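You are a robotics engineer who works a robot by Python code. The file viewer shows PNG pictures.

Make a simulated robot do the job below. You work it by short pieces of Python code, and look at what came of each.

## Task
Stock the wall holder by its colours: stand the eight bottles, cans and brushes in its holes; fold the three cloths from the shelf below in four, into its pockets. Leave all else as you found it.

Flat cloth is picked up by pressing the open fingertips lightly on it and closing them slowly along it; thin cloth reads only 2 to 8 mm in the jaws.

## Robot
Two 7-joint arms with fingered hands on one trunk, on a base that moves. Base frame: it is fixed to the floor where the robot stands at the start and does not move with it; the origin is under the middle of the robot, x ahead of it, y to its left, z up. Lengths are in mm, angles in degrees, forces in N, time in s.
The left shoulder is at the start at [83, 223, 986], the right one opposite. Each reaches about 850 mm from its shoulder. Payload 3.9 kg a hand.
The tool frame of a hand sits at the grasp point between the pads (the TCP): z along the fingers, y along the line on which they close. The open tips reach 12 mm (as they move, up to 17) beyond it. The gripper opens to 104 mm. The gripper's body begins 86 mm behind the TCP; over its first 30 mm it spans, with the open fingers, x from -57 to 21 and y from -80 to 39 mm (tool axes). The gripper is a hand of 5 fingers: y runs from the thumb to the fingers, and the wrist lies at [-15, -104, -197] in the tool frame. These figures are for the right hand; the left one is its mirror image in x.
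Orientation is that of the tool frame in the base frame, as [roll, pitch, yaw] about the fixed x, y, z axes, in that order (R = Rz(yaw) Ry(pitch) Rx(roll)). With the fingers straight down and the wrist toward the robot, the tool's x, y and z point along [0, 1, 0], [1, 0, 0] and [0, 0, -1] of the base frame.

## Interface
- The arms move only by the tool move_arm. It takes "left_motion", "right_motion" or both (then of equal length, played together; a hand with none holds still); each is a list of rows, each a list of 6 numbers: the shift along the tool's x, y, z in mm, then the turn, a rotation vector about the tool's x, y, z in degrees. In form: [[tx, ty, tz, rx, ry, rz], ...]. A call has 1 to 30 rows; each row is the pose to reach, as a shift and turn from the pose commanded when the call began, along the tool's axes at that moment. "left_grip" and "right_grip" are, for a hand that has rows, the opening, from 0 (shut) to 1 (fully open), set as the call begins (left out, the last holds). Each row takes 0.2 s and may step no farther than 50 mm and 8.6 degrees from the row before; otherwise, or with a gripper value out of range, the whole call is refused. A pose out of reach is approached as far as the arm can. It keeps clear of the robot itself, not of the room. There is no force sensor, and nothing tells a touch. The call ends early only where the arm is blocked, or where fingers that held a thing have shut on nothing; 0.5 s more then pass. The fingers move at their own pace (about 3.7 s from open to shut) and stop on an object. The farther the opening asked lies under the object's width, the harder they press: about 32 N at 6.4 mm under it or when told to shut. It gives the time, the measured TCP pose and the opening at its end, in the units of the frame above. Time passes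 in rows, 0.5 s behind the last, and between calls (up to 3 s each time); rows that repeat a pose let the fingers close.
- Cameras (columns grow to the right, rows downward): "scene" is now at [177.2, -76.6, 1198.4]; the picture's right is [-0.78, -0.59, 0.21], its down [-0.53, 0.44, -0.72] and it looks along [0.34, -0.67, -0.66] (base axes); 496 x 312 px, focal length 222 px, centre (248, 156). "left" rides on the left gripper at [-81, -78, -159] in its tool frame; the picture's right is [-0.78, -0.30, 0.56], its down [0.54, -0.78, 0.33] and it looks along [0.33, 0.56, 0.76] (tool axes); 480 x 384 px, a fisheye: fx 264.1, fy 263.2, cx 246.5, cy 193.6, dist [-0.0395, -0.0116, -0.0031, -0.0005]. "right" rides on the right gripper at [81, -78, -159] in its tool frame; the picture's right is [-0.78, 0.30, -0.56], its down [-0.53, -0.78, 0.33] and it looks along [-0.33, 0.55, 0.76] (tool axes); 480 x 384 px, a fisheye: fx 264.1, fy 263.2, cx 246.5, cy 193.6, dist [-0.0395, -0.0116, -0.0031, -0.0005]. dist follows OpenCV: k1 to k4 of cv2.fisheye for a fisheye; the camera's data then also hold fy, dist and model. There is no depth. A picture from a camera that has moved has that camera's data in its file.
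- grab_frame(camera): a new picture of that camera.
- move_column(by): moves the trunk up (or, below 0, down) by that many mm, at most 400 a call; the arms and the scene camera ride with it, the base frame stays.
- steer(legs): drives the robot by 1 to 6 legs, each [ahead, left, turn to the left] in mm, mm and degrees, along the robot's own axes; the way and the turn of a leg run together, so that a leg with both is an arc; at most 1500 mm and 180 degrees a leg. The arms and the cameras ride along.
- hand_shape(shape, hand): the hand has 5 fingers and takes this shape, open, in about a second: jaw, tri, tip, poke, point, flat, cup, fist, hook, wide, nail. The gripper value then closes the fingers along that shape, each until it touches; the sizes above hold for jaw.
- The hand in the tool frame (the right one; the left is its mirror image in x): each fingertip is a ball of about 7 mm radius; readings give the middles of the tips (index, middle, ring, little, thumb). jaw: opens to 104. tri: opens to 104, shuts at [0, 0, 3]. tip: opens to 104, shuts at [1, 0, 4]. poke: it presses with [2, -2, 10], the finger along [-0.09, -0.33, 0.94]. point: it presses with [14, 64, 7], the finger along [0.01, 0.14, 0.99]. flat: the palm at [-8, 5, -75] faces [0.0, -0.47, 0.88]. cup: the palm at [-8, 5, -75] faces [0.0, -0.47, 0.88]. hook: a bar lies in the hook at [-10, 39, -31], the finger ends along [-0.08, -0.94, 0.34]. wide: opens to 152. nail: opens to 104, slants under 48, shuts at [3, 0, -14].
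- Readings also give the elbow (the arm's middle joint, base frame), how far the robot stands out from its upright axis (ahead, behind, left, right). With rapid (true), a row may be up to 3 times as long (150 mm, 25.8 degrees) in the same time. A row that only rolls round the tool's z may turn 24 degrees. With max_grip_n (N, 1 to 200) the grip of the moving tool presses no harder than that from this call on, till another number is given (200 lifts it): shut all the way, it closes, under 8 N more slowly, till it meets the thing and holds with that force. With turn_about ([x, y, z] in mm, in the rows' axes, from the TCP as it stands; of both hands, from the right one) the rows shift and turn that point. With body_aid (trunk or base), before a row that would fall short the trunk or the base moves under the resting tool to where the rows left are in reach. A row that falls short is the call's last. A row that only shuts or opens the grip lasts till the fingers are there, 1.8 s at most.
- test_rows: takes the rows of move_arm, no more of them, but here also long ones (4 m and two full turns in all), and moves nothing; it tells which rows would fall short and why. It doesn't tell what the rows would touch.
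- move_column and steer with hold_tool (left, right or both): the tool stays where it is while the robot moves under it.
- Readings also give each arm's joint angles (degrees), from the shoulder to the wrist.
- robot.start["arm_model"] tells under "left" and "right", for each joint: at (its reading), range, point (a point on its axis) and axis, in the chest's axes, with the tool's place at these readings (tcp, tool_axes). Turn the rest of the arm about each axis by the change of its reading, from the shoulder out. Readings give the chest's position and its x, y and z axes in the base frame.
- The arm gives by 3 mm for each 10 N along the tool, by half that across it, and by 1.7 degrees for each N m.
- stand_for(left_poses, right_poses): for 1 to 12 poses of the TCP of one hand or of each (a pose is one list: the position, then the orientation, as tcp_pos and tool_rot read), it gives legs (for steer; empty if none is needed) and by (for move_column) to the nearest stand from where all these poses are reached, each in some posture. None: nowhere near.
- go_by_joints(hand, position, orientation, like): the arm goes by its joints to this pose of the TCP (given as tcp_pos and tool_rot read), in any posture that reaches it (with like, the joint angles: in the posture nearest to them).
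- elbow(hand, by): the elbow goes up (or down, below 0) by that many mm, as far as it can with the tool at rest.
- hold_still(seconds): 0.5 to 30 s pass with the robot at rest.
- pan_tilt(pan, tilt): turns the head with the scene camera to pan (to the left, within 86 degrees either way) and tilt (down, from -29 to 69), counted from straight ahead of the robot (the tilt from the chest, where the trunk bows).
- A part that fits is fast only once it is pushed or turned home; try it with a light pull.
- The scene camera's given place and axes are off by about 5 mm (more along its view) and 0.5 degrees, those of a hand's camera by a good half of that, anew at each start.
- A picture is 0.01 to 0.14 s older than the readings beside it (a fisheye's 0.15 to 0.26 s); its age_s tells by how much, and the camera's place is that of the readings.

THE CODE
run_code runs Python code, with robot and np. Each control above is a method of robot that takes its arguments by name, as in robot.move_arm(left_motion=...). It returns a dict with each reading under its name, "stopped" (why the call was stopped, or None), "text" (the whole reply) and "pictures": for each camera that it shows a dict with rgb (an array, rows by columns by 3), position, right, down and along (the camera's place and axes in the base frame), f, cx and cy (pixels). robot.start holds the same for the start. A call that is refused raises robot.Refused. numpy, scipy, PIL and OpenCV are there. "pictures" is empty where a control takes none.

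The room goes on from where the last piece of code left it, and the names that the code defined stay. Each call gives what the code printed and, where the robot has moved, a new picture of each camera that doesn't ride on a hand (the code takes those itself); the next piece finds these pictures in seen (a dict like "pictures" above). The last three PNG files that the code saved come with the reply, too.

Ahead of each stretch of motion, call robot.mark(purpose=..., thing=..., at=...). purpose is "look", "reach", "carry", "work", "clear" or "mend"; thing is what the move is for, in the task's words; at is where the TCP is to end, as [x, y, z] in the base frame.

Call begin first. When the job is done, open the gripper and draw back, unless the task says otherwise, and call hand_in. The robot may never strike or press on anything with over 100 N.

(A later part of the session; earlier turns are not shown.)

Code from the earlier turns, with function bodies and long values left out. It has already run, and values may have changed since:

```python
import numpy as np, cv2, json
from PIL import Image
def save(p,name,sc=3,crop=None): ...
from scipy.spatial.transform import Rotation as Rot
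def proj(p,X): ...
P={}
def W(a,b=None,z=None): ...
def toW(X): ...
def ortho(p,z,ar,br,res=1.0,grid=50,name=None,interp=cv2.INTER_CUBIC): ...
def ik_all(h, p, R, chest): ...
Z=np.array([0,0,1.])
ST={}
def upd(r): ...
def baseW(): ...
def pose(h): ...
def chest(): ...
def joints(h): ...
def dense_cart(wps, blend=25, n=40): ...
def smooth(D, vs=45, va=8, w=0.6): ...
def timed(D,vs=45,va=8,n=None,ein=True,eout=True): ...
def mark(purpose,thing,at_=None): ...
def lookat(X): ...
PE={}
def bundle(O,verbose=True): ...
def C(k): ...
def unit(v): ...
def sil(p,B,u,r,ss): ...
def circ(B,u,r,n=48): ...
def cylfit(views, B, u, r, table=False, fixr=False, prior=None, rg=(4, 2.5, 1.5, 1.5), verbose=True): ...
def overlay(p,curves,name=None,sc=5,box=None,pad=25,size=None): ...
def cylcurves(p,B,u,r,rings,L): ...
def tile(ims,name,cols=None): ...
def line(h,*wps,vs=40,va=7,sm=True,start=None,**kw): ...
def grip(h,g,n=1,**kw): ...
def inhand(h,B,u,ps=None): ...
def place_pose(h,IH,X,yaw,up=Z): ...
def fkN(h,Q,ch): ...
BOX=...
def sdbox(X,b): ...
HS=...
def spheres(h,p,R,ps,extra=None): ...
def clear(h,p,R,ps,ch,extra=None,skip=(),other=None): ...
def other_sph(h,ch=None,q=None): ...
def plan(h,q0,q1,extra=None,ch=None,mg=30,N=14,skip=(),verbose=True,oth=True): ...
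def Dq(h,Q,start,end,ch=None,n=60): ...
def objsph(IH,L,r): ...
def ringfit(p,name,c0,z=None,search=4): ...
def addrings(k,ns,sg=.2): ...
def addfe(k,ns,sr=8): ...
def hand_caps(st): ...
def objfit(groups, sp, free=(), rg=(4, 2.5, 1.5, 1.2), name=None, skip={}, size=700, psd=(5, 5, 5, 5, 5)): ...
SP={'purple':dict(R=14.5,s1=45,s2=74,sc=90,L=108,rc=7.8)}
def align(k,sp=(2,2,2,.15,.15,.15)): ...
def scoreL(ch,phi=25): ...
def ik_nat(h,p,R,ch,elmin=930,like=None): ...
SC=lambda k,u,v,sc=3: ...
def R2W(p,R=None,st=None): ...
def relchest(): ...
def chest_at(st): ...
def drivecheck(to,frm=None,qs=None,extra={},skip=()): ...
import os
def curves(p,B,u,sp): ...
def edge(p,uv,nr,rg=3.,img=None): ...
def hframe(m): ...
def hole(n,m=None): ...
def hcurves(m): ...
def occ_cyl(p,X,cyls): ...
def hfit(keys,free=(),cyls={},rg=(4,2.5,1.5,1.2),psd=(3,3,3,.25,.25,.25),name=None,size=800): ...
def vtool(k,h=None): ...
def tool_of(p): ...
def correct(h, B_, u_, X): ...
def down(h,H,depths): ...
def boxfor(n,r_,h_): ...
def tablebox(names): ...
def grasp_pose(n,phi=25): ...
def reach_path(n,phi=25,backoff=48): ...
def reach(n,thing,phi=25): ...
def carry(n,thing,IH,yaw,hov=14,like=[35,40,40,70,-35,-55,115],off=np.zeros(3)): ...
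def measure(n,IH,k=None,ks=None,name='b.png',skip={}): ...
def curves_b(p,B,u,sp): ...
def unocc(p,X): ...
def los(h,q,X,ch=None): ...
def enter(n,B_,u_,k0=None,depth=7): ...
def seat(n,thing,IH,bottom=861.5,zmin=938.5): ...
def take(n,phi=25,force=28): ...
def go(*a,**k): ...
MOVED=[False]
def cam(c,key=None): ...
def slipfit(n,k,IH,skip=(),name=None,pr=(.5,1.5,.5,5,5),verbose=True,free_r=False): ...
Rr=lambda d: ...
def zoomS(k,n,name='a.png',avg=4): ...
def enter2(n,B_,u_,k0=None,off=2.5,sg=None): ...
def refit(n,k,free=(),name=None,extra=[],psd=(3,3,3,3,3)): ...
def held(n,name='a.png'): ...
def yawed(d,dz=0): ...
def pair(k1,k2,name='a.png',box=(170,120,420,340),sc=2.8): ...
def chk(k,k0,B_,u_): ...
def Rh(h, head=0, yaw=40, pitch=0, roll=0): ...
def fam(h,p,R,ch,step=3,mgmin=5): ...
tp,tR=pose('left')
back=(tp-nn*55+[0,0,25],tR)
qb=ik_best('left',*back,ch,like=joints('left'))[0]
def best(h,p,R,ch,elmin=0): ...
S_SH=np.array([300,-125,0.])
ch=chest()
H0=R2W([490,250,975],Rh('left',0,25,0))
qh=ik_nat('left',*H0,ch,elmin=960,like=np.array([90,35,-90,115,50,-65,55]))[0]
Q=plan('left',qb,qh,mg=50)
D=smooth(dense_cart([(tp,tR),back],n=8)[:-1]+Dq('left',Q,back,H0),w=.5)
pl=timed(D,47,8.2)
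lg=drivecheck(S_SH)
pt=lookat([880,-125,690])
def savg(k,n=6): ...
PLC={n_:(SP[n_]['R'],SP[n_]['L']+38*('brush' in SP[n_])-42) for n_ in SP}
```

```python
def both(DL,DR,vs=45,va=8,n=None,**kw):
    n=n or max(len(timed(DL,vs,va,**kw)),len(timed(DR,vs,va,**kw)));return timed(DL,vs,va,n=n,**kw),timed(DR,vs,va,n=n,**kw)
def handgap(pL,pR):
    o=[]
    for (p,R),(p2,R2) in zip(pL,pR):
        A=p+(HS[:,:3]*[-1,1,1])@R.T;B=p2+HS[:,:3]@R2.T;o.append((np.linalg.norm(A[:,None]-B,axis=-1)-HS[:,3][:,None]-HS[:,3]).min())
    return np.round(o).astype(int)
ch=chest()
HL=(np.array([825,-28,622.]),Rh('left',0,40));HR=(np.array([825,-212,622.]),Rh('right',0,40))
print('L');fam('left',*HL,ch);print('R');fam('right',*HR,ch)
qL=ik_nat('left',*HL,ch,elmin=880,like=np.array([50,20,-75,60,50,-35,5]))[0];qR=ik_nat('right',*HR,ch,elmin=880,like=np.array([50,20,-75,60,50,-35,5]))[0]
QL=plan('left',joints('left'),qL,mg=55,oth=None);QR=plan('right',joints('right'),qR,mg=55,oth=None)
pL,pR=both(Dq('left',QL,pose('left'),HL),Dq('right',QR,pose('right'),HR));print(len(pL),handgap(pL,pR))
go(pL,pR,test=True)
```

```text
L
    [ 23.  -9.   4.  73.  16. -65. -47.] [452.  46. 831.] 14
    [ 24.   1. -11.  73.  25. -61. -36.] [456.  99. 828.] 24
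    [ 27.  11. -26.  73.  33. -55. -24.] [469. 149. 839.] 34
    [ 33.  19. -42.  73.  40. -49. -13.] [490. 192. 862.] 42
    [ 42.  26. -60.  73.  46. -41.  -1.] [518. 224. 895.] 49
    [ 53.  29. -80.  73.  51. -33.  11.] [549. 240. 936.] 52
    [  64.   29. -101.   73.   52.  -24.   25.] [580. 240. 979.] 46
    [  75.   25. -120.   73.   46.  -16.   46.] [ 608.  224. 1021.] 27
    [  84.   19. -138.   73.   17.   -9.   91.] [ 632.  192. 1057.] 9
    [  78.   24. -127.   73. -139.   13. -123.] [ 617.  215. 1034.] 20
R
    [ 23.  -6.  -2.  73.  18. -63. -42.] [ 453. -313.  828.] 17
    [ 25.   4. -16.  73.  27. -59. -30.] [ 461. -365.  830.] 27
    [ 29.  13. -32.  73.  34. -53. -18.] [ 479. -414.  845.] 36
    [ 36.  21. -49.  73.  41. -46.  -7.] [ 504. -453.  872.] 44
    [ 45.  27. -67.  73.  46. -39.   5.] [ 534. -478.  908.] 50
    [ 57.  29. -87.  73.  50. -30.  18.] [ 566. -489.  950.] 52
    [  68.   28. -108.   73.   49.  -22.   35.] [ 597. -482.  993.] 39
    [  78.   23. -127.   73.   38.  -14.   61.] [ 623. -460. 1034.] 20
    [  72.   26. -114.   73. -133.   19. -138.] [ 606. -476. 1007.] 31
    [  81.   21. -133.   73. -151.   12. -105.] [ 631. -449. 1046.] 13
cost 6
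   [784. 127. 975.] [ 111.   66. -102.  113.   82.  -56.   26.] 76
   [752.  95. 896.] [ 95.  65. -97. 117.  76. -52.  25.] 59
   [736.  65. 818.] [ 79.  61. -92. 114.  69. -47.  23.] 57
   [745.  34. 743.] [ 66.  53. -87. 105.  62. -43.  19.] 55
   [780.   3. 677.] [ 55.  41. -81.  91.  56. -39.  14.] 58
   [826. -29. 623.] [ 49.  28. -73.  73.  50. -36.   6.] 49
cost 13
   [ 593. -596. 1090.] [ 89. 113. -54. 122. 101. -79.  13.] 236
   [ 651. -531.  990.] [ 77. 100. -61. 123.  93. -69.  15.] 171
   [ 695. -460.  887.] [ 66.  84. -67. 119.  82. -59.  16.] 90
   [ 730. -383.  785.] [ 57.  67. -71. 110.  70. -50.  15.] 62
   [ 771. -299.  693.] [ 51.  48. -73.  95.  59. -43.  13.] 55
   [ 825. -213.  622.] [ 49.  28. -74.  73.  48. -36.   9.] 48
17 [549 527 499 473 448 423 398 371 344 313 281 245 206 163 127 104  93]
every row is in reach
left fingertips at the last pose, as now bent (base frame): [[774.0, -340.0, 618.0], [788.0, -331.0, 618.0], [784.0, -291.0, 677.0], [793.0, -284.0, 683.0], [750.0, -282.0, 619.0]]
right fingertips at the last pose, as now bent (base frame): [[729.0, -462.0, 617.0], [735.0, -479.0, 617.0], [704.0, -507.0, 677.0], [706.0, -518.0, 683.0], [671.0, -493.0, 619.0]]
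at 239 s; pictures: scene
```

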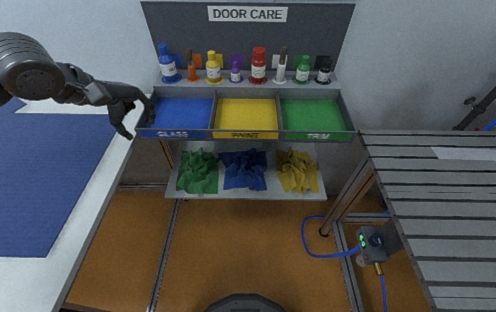

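```python
def worst(h,pl,ch=None,boxes=('slot','white','holder')):
    ch=ch or chest();o=[]
    for p,R in pl:
        r=ik_all(h,p,R,ch)
        if r is None: o.append(-999);continue
        Q,el,mg=r;c,Rc=ch;ec=(el-c)@Rc;sg=1 if h=='left' else -1;k=(sg*ec[:,1]>200)|(ec[:,0]>200)
        o.append(min(sdbox(el[k],BOX[b]).min() for b in boxes)-60 if k.any() else -999)
    return np.round(o).astype(int)
print(worst('left',pL),worst('right',pR),sep='\n')
mR=(np.array([735,-270,850.]),Rh('right',0,30));mL=(np.array([735,15,830.]),Rh('left',0,30))
DR=smooth(dense_cart([pose('right'),(np.array([690,-420,1000.]),Rh('right',0,15)),mR,(np.array([752,-228,700.]),Rh('right',0,38)),HR]),w=1.2)
DL=smooth(dense_cart([pose('left'),mL,(np.array([752,-12,700.]),Rh('left',0,38)),HL]),w=1.2)
pL,pR=both(DL,DR);print(len(pL),handgap(pL,pR));print(worst('left',pL),worst('right',pR),sep='\n')
def hclear(h,pl,skip=(),extra=None):
    S_=HS*[1 if h=='right' else -1,1,1,1]
    return np.round([(np.min([sdbox(p+S_[:,:3]@R.T,b) for k,b in BOX.items() if k not in skip],0)-S_[:,3]).min() for p,R in pl]).astype(int)
print(hclear('left',pL),hclear('right',pR),sep='\n');go(pL,pR,test=True)
```

```text
[55 45 33 23 13  6  2 -2 -5 -4 -2  0  5 11 19 25 28]
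[154 151 126 102  64  45  15  -2  -6  -6  -7  -3   1  10  21  30  35]
18 [542 506 459 412 368 325 286 251 219 191 168 148 133 119 107  99  95  93]
[55 46 36 26 18 12  6  1 -2 -3 -4 -4 -1  5 11 19 25 28]
[157 144 143 125 107  71  51  20  12   8   5   3   0   3  11  22  31  35]
[70 60 52 49 54 58 56 58 57 55 55 61 65 63 62 56 52 48]
[269 255 237 206 177 151 126 106  91  81  66  59  54  64  63  59  55  48]
every row is in reach
left fingertips at the last pose, as now bent (base frame): [[774.0, -340.0, 618.0], [788.0, -331.0, 618.0], [784.0, -291.0, 677.0], [793.0, -284.0, 683.0], [750.0, -282.0, 619.0]]
right fingertips at the last pose, as now bent (base frame): [[729.0, -462.0, 617.0], [735.0, -479.0, 617.0], [704.0, -507.0, 677.0], [706.0, -518.0, 683.0], [671.0, -493.0, 619.0]]
at 239 s; pictures: scene
```

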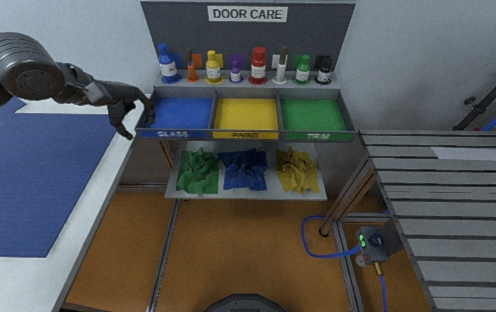

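```python
mark('reach','blue cloth',[885,-52,572])
go(pL[:7],pR[:7],lg=.36,rg=.36);print(toW(ST['left_elbow']),toW(ST['right_elbow']),ST['left_shape'],ST['right_shape'])
cam('left','cl1');cam('right','cr1');tile([cv2.resize(P[k]['rgb'],None,fx=1.6,fy=1.6) for k in('cl1','cr1')],'a.png')
```

```text
left at [746.5  32.  845. ] err [ 0.6 -1.4 -0.6] 0.2 w 36.9 q [  94.1   55.7 -107.1  120.8   52.1  -47.6   50.4] t 241.2
right at [ 699.9 -385.8  962.6] err [ 0.5 -0.4 -0.7] 0.4 w 37.7 q [ 74.2  77.1 -60.9 133.2  70.6 -70.7  39.2] t 241.2
[ 525.8  356.3 1123. ] [ 421.2 -666.1 1108. ] tri tri
at 241 s; pictures: scene, a.png
```

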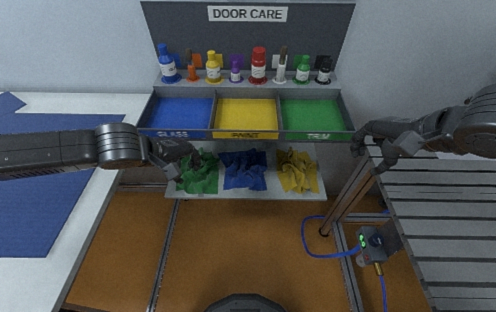

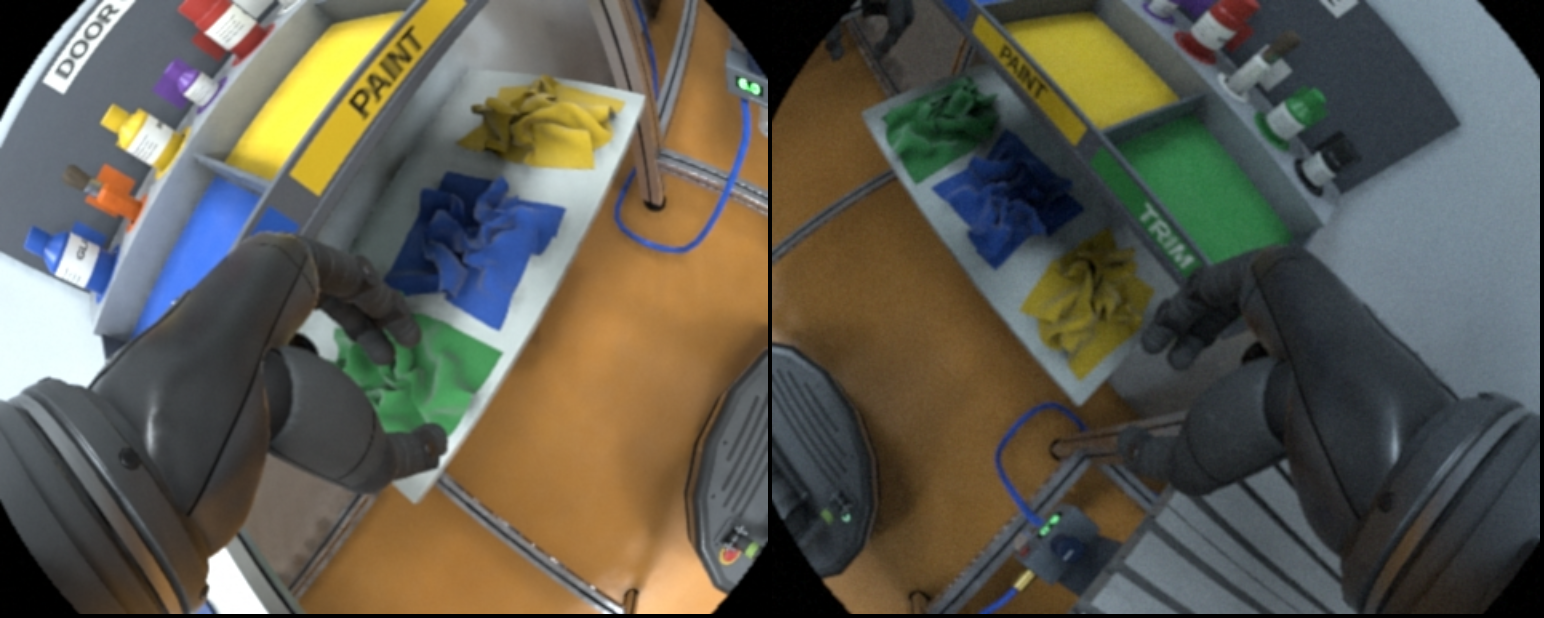

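```python
pL2,pR2=both(smooth(dense_cart([pose('left')]+pL[8:],n=5)),smooth(dense_cart([pose('right')]+pR[8:],n=5)))
go(pL2,pR2);print(toW(ST['left_elbow']),toW(ST['right_elbow']))
def havg(c,k,n=4):
    cam(c,k);P[k]['rgb']=np.mean([P[k]['rgb']]+[cam(c,'tmp')['rgb'] for _ in range(n)],0).round().astype(np.uint8);return C(k)
havg('left','cl2');havg('right','cr2');savg('c2')
def br(im,g=1): return np.clip(im.astype(float)*g,0,255).astype(np.uint8)
tile([cv2.resize(br(P[k]['rgb'],g),None,fx=1.6,fy=1.6,interpolation=cv2.INTER_CUBIC) for k,g in(('cl2',1),('cr2',1.6))],'a.png')
tile([br(ortho(C(k),560,(810,990),(-260,20),res=.36,grid=20),g) for k,g in(('cl2',1),('cr2',1.6),('cl1',1),('cr1',1.6))],'b.png',2)
```

```text
left at [825.3 -27.3 622.3] err [0.3 0.7 0.3] 0.4 w 36.9 q [  73.8   26.8 -117.6   73.8   46.4  -17.    44.4] t 244.7
right at [ 823.8 -210.2  622.6] err [-1.2  1.8  0.6] 0.2 w 37.7 q [ 55.9  29.1 -86.5  74.5  47.2 -31.   20. ] t 244.7
[ 604.3  228.5 1017. ] [ 564.2 -491.7  948. ]
at 245 s; pictures: scene, a.png, b.png
```

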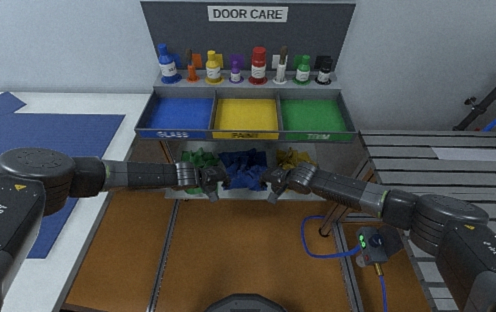

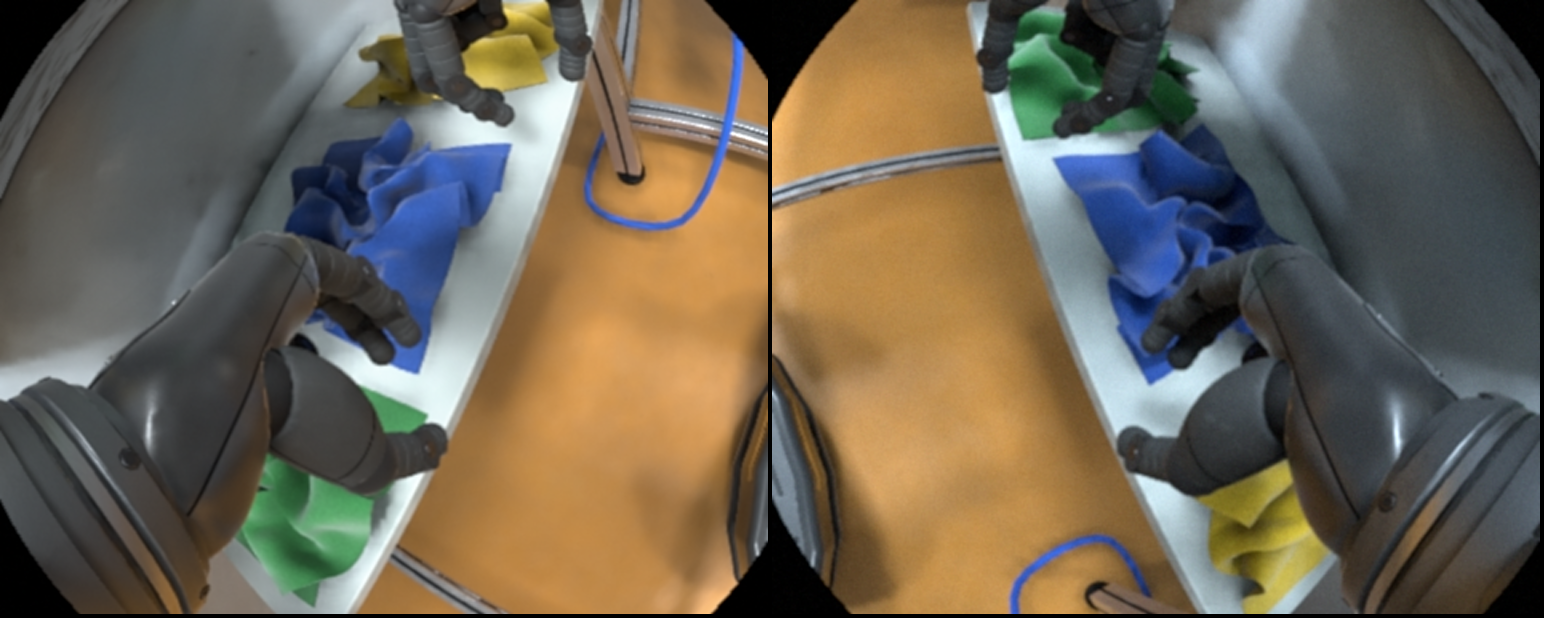

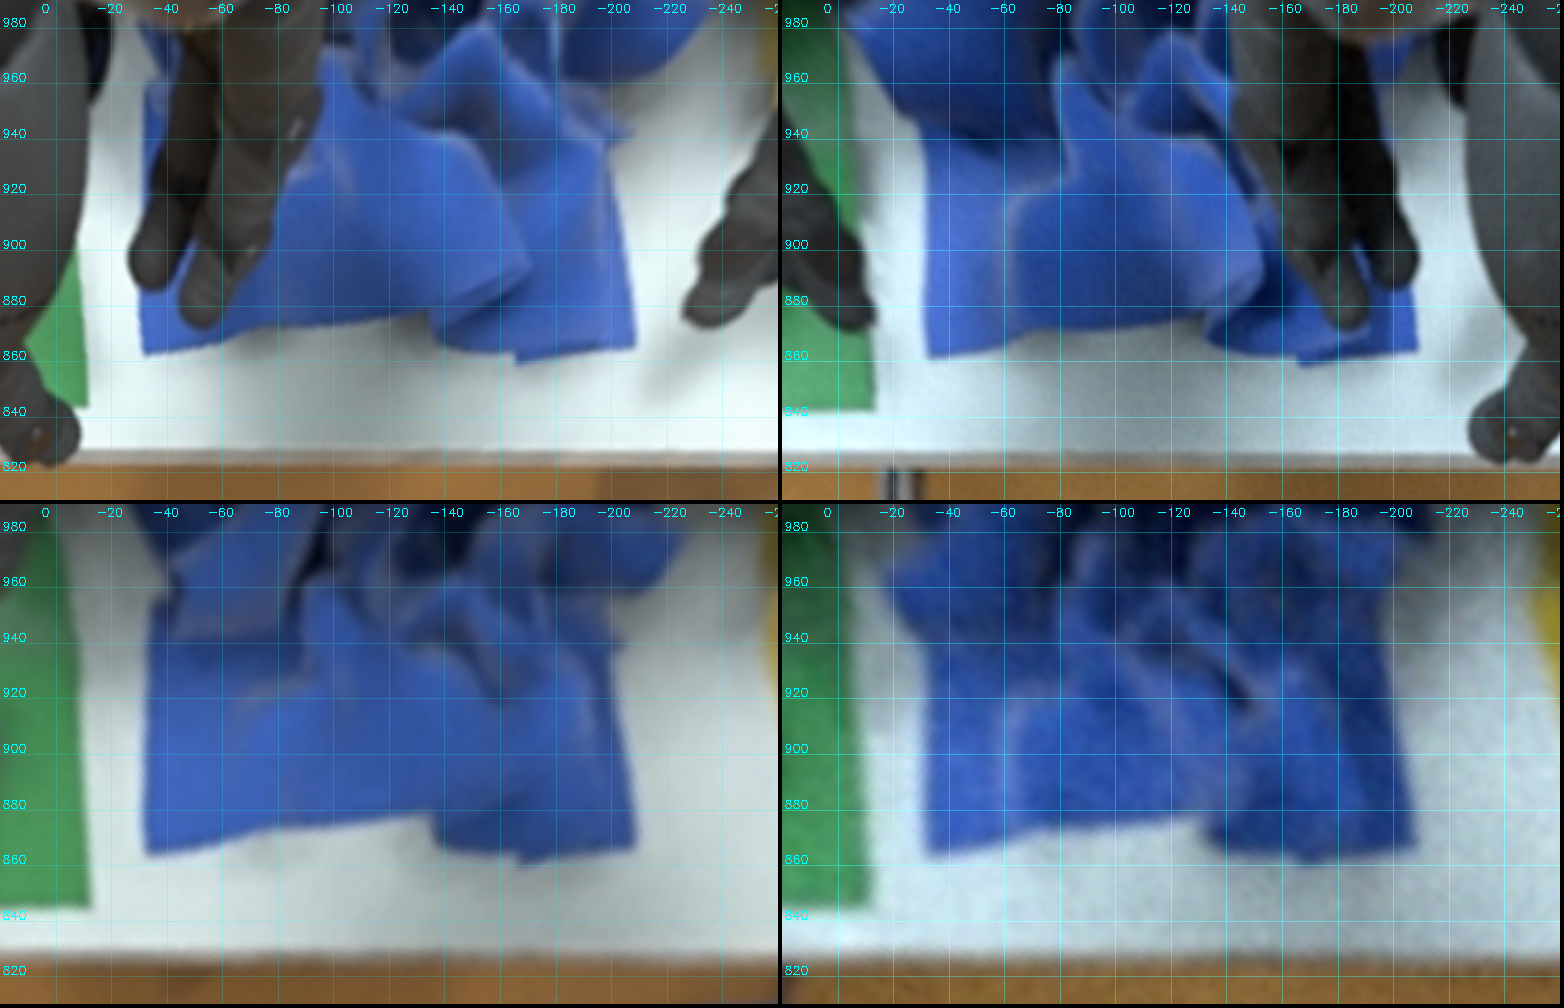

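```python
def zoom(k,X,r=45,sc=8,g=1,gam=1):
    p=C(k);uv=proj(p,W(np.array(X,float)));x,y=int(uv[0]),int(uv[1]);im=cv2.copyMakeBorder(p['rgb'],r,r,r,r,cv2.BORDER_CONSTANT)[y:y+2*r,x:x+2*r]
    im=(255*np.clip(im/255*g,0,1)**gam).astype(np.uint8);return cv2.resize(im,None,fx=sc,fy=sc,interpolation=cv2.INTER_CUBIC)
tile([zoom('cl2',[895,-175,565]),zoom('cr2',[895,-175,565],g=1.8),zoom('cl1',[895,-175,565],30,12,g=1.3),zoom('cr2',[895,-60,565],g=1.8)],'a.png',2)
tile([br(ortho(C(k),558,(845,885),(b0-20,b0+20),res=.12,grid=5),g) for b0 in(-32,-208) for k,g in(('cl2',1),('cr2',1.6),('cl1',1),('cr1',1.6))],'b.png',4)
for k in('cl2','cr2','cl1','cr1'):print(k,toW(C(k)['position']))
```

```text
cl2 [715.8 -37.5 780.8]
cr2 [ 711.7 -196.7  786.8]
cl1 [ 640.4    3.6 1003.4]
cr1 [ 601.6 -331.3 1127.2]
at 245 s; pictures: a.png, b.png
```

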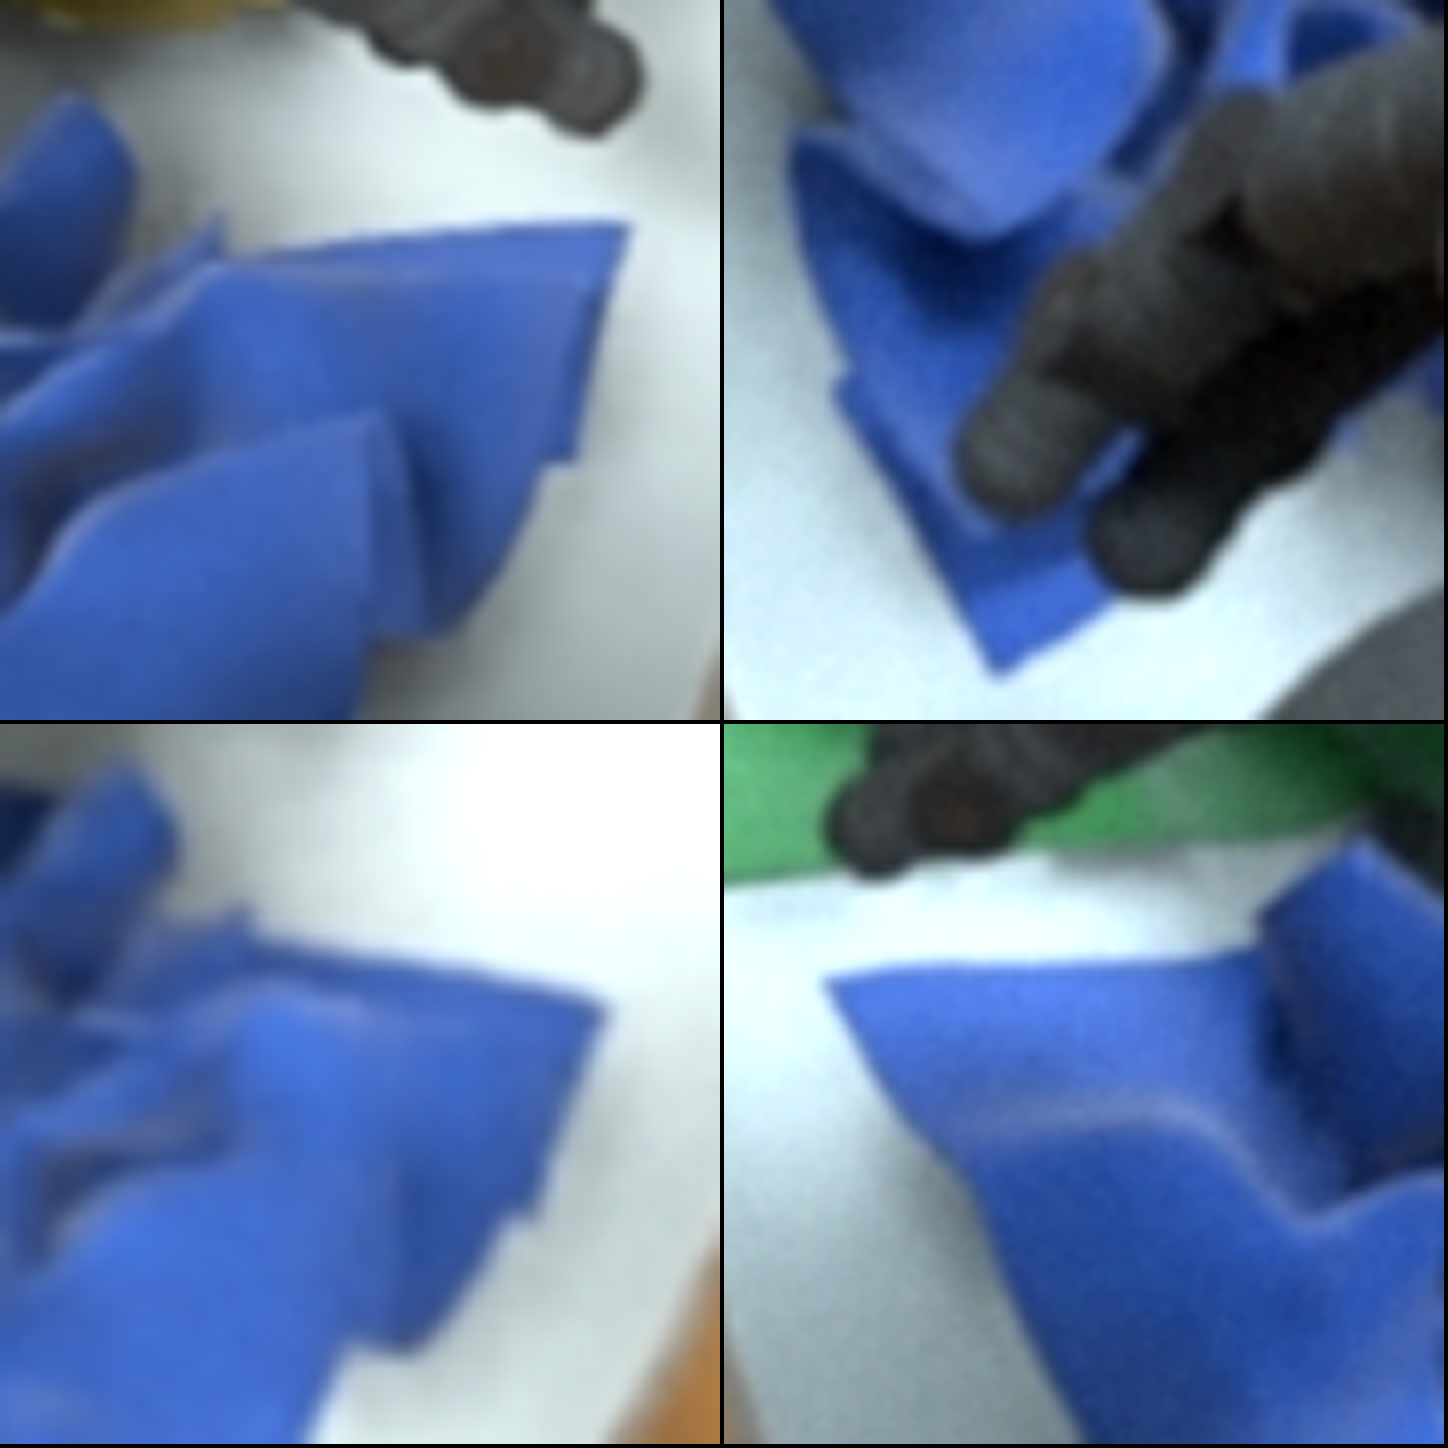

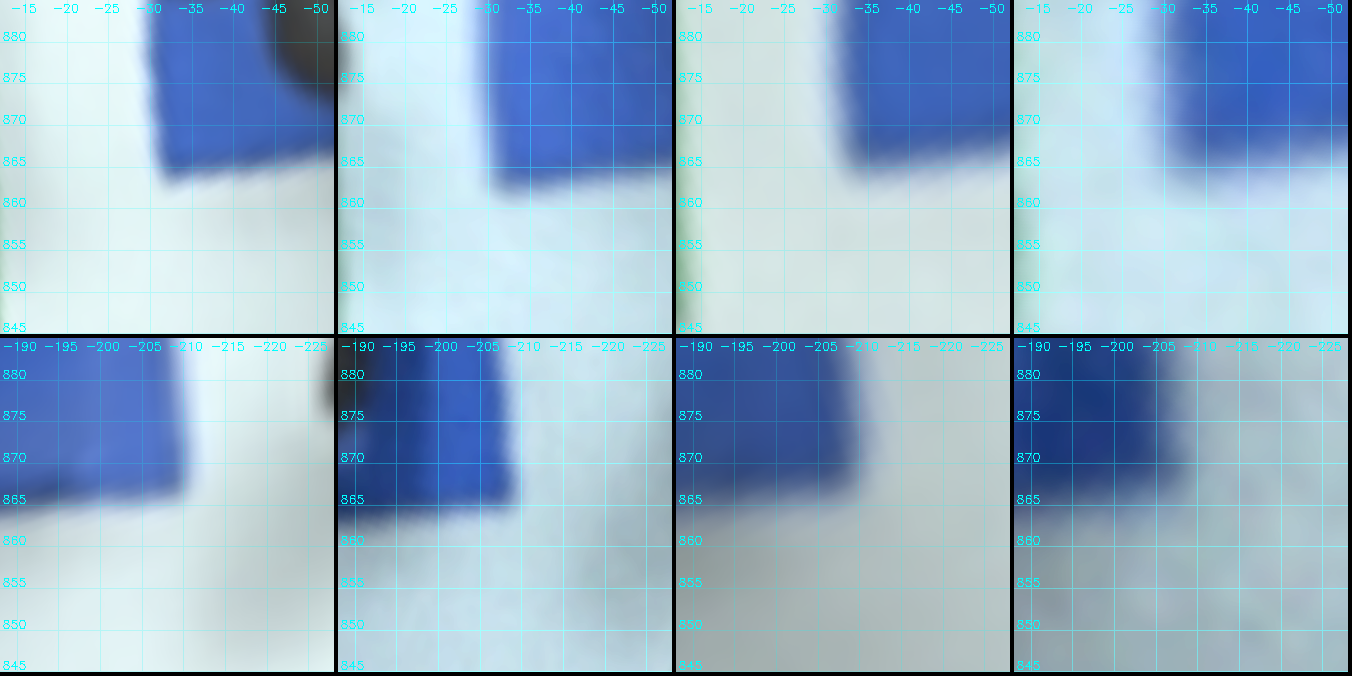

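```python
def tips(h): return np.array(ST[h+'_fingertips'],float)[[0,1,4]]
def tipsW(h):
    p,R=pose(h);return p+tips(h)@R.T
print(tips('left'),tips('right'))
TH=np.array([0,-26.,2.9]) # thumb tip at 37 mm opening
def pinchpose(h,thumb,head,yaw,tilt=1.5,roll=0,th=None):
    # thumb ball centre at 'thumb'; tilt>0 raises the fingers
    R=Rh(h,head,yaw,0,roll);ey=R[:,1];ax=np.cross(ey,Z);R=Rot.from_rotvec(unit(ax)*np.radians(tilt)).as_matrix()@R
    return np.array(thumb,float)-R@(tips(h)[2] if th is None else th),R
GL=pinchpose('left',[862+7.5,-31.5-7,560+7-2.2],0,35,1.5)
GR=pinchpose('right',[864+7.5,-209.2+6,560+7-2.2],0,40,24)
for h,G in(('left',GL),('right',GR)):print(G[0],G[0]+tips(h)@G[1].T,hclear(h,[G],skip=('shelf',)))
pL,pR=both(*[smooth(dense_cart([pose(h),(G[0]+[-4,0,26],G[1]),G]),20,7) for h,G in(('left',GL),('right',GR))],vs=20,va=6)
print(len(pL),handgap(pL,pR),hclear('left',pL,skip=('shelf',)));go(pL,pR,test=True)
```

```text
[[ -8.   25.6   4.6]
 [  9.3  25.5   3.9]
 [ -0.4 -26.4   2.7]] [[  8.   26.3   4. ]
 [ -8.9  26.3   4.3]
 [  0.1 -25.6   2.6]]
[891.3 -53.3 568.2] [[907.8 -74.6 564.3]
 [917.6 -60.3 565. ]
 [869.5 -38.5 564.8]] [35]
[ 888.7 -188.9  577.6] [[ 903.2 -166.3  584.6]
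 [ 914.1 -179.2  584.4]
 [ 871.5 -203.2  564.8]] [100]
8 [91 87 81 75 65 62 62 62] [49 41 32 24 21 26 32 35]
every row is in reach
left fingertips at the last pose, as now bent (base frame): [[828.0, -381.0, 565.0], [842.0, -371.0, 565.0], [836.0, -334.0, 623.0], [844.0, -327.0, 630.0], [805.0, -333.0, 565.0]]
right fingertips at the last pose, as now bent (base frame): [[792.0, -465.0, 585.0], [797.0, -481.0, 585.0], [752.0, -515.0, 626.0], [753.0, -526.0, 631.0], [749.0, -489.0, 565.0]]
at 245 s; pictures: scene
```

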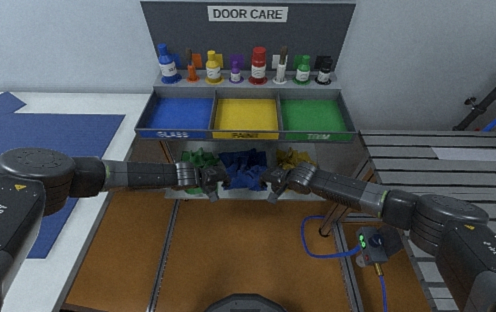

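```python
mark('reach','blue cloth',GL[0]);go(pL,pR)
def look2(k,X=None,r=110,sc=3.4,name='a.png'):
    havg('left','l'+k,2);havg('right','r'+k,3)
    tile([cv2.resize(br(P[q]['rgb'],g),None,fx=1.6,fy=1.6,interpolation=cv2.INTER_CUBIC) for q,g in(('l'+k,1),('r'+k,1.6))],name)
    for h in('left','right'):print(h,pose(h)[0],'w',ST[h+'_grip_width'],tips(h).tolist(),'tipz',tipsW(h)[:,2])
look2('c3')
tile([zoom('lc3',GL[0],60,6),zoom('rc3',GR[0],60,6,1.6),zoom('rc3',GL[0],40,9,1.6),zoom('lc3',GR[0],40,9)],'b.png',2)
```

```text
left at [893.1 -53.5 572.5] err [ 1.9 -0.2  4.3] 0.5 w 38.2 q [  65.2    9.1 -115.1   37.4  101.9  -11.2   -9.4] t 246.8
right at [ 888.4 -188.9  581.3] err [-0.3  0.1  3.7] 0.6 w 36.9 q [ 51.9  18.1 -92.6  44.6  44.2  10.7  22.5] t 246.8
left [892.7 -53.7 572.5] w 38.2 [[-8.0, 25.6, 4.6], [9.3, 25.5, 3.9], [-1.0, -26.8, 2.3]] tipz [568.4 569.2 569.6]
right [ 888.5 -189.   580.8] w 36.9 [[8.0, 26.3, 4.0], [-8.9, 26.3, 4.3], [1.0, -22.3, 2.1]] tipz [587.9 587.5 569.8]
at 247 s; pictures: scene, a.png, b.png
```

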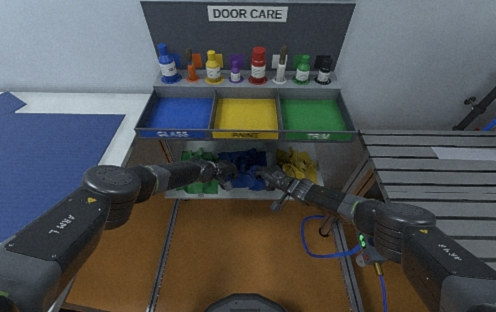

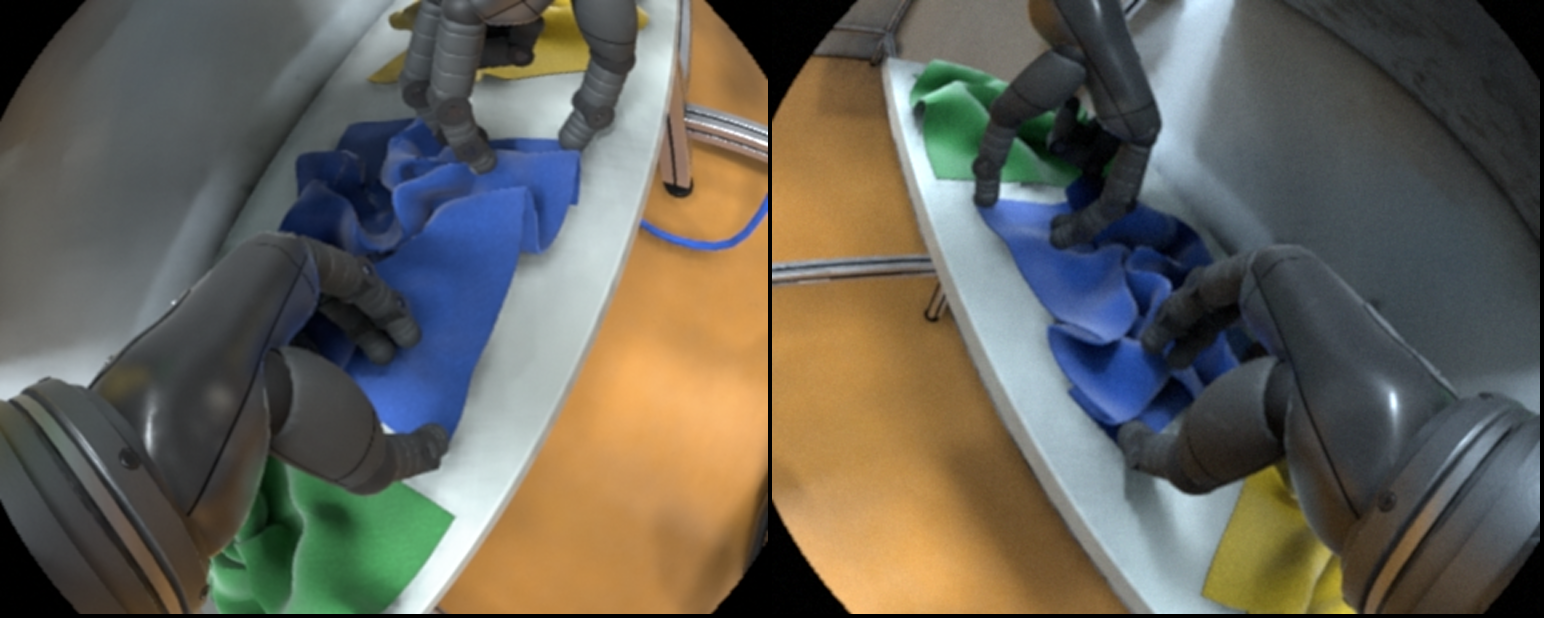

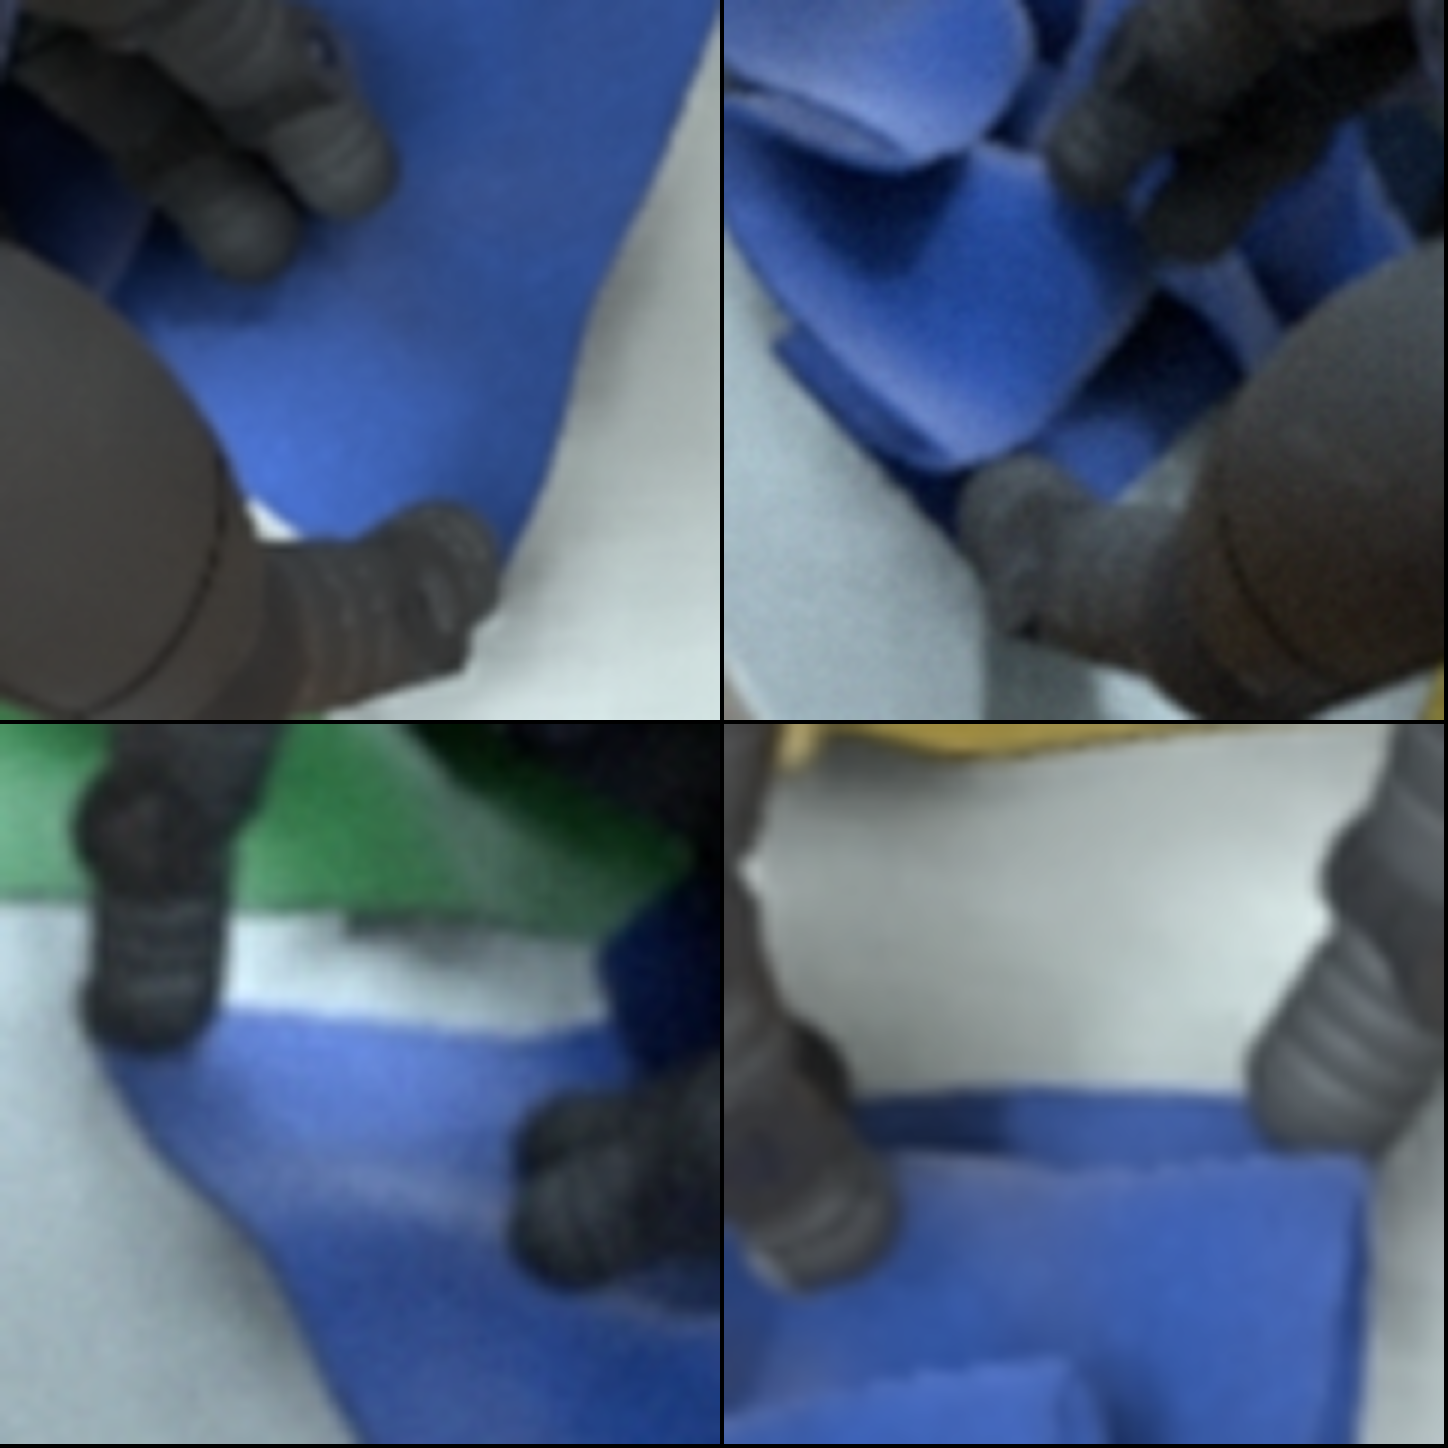

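```python
tp,tR=pose('left')
go([(tp+[0,0,1.3],tR)]*8,lg=0,max_grip_n=200);print(tips('left').tolist())
look2('c4')
tile([zoom('lc4',GL[0],60,6),zoom('rc4',GL[0],40,9,1.6)],'b.png',2)
```

```text
left at [893.9 -52.9 573.6] err [ 1.2  0.8 -0.2] 0.2 w 0.0 q [  65.4    9.2 -115.5   37.8  101.6  -11.    -8.7] t 249.0
[[-9.3, 2.6, 4.3], [8.2, 2.1, 4.6], [0.0, -12.4, 4.8]]
left [893.5 -54.1 573.8] w 0.0 [[-9.3, 2.6, 4.3], [8.2, 2.1, 4.6], [0.0, -12.4, 4.8]] tipz [569.6 569.3 568.6]
right [ 889.9 -187.4  582.8] w 39.0 [[8.0, 26.3, 4.0], [-8.9, 26.3, 4.3], [-0.5, -27.0, 2.7]] tipz [589.9 589.5 569.3]
at 250 s; pictures: scene, a.png, b.png
```

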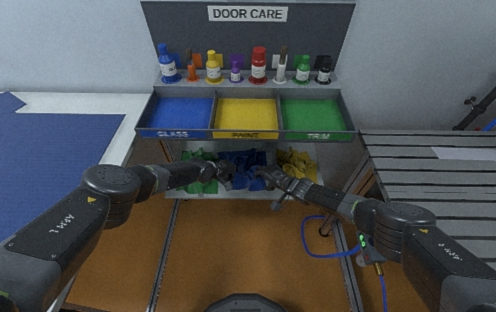

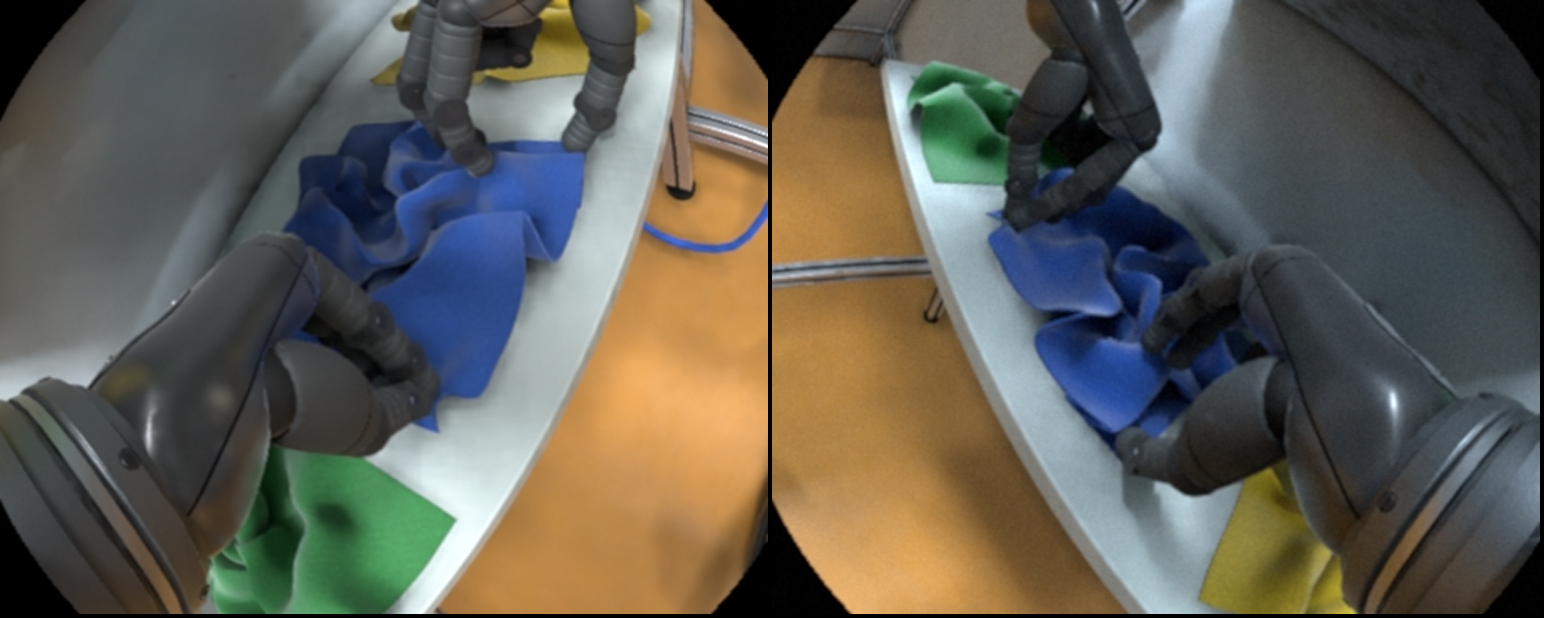

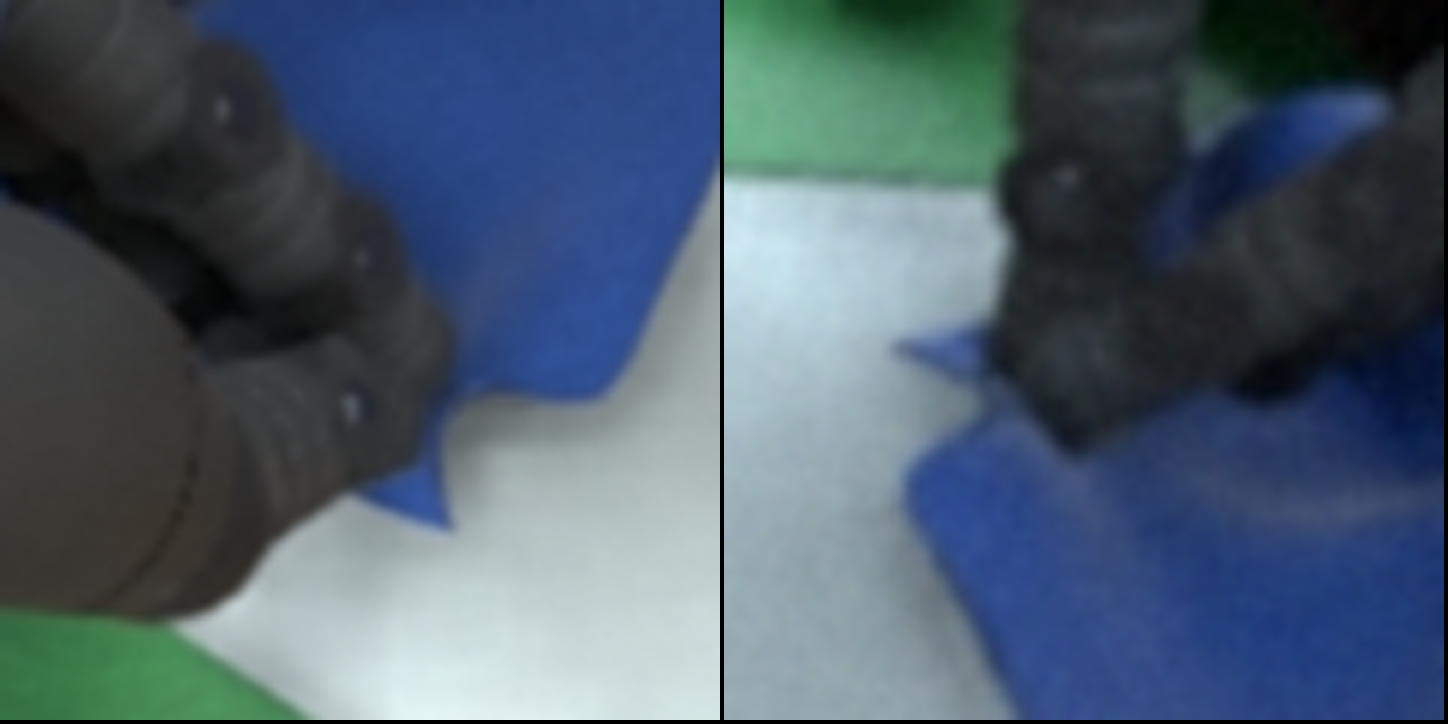

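```python
mark('work','blue cloth',[800,-22,640])
tp,tR=pose('left');rp,rR=pose('right')
pL=line('left',(tp+[-6,4,22],tR),(np.array([800,-22,640.]),tR),vs=18)
go(pL,[(rp+[0,0,-.7],rR)]*len(pL))
look2('c5');savg('c5');save(P['c5'],'b.png',6,(170,130,330,230))
```

```text
left at [798.5 -20.8 636.4] err [-1.5  1.2 -3.6] 0.2 w 0.0 q [  65.1   34.7 -102.8   85.    32.6  -28.    48.8] t 252.7
right at [ 890.2 -187.1  582.7] err [0.3 0.3 0.6] 0.2 w 39.5 q [ 52.2  18.  -92.9  44.6  44.2  10.5  22.8] t 252.7
left [797.9 -21.  635.9] w 0.0 [[-7.9, -2.7, 2.4], [8.9, 0.9, 3.7], [-0.3, -6.5, 3.3]] tipz [633.5 632.3 632.5]
right [ 890.2 -187.8  580. ] w 39.5 [[8.0, 26.3, 4.0], [-8.9, 26.3, 4.3], [-0.5, -27.0, 2.7]] tipz [587.1 586.7 566.6]
at 253 s; pictures: scene, a.png, b.png
```

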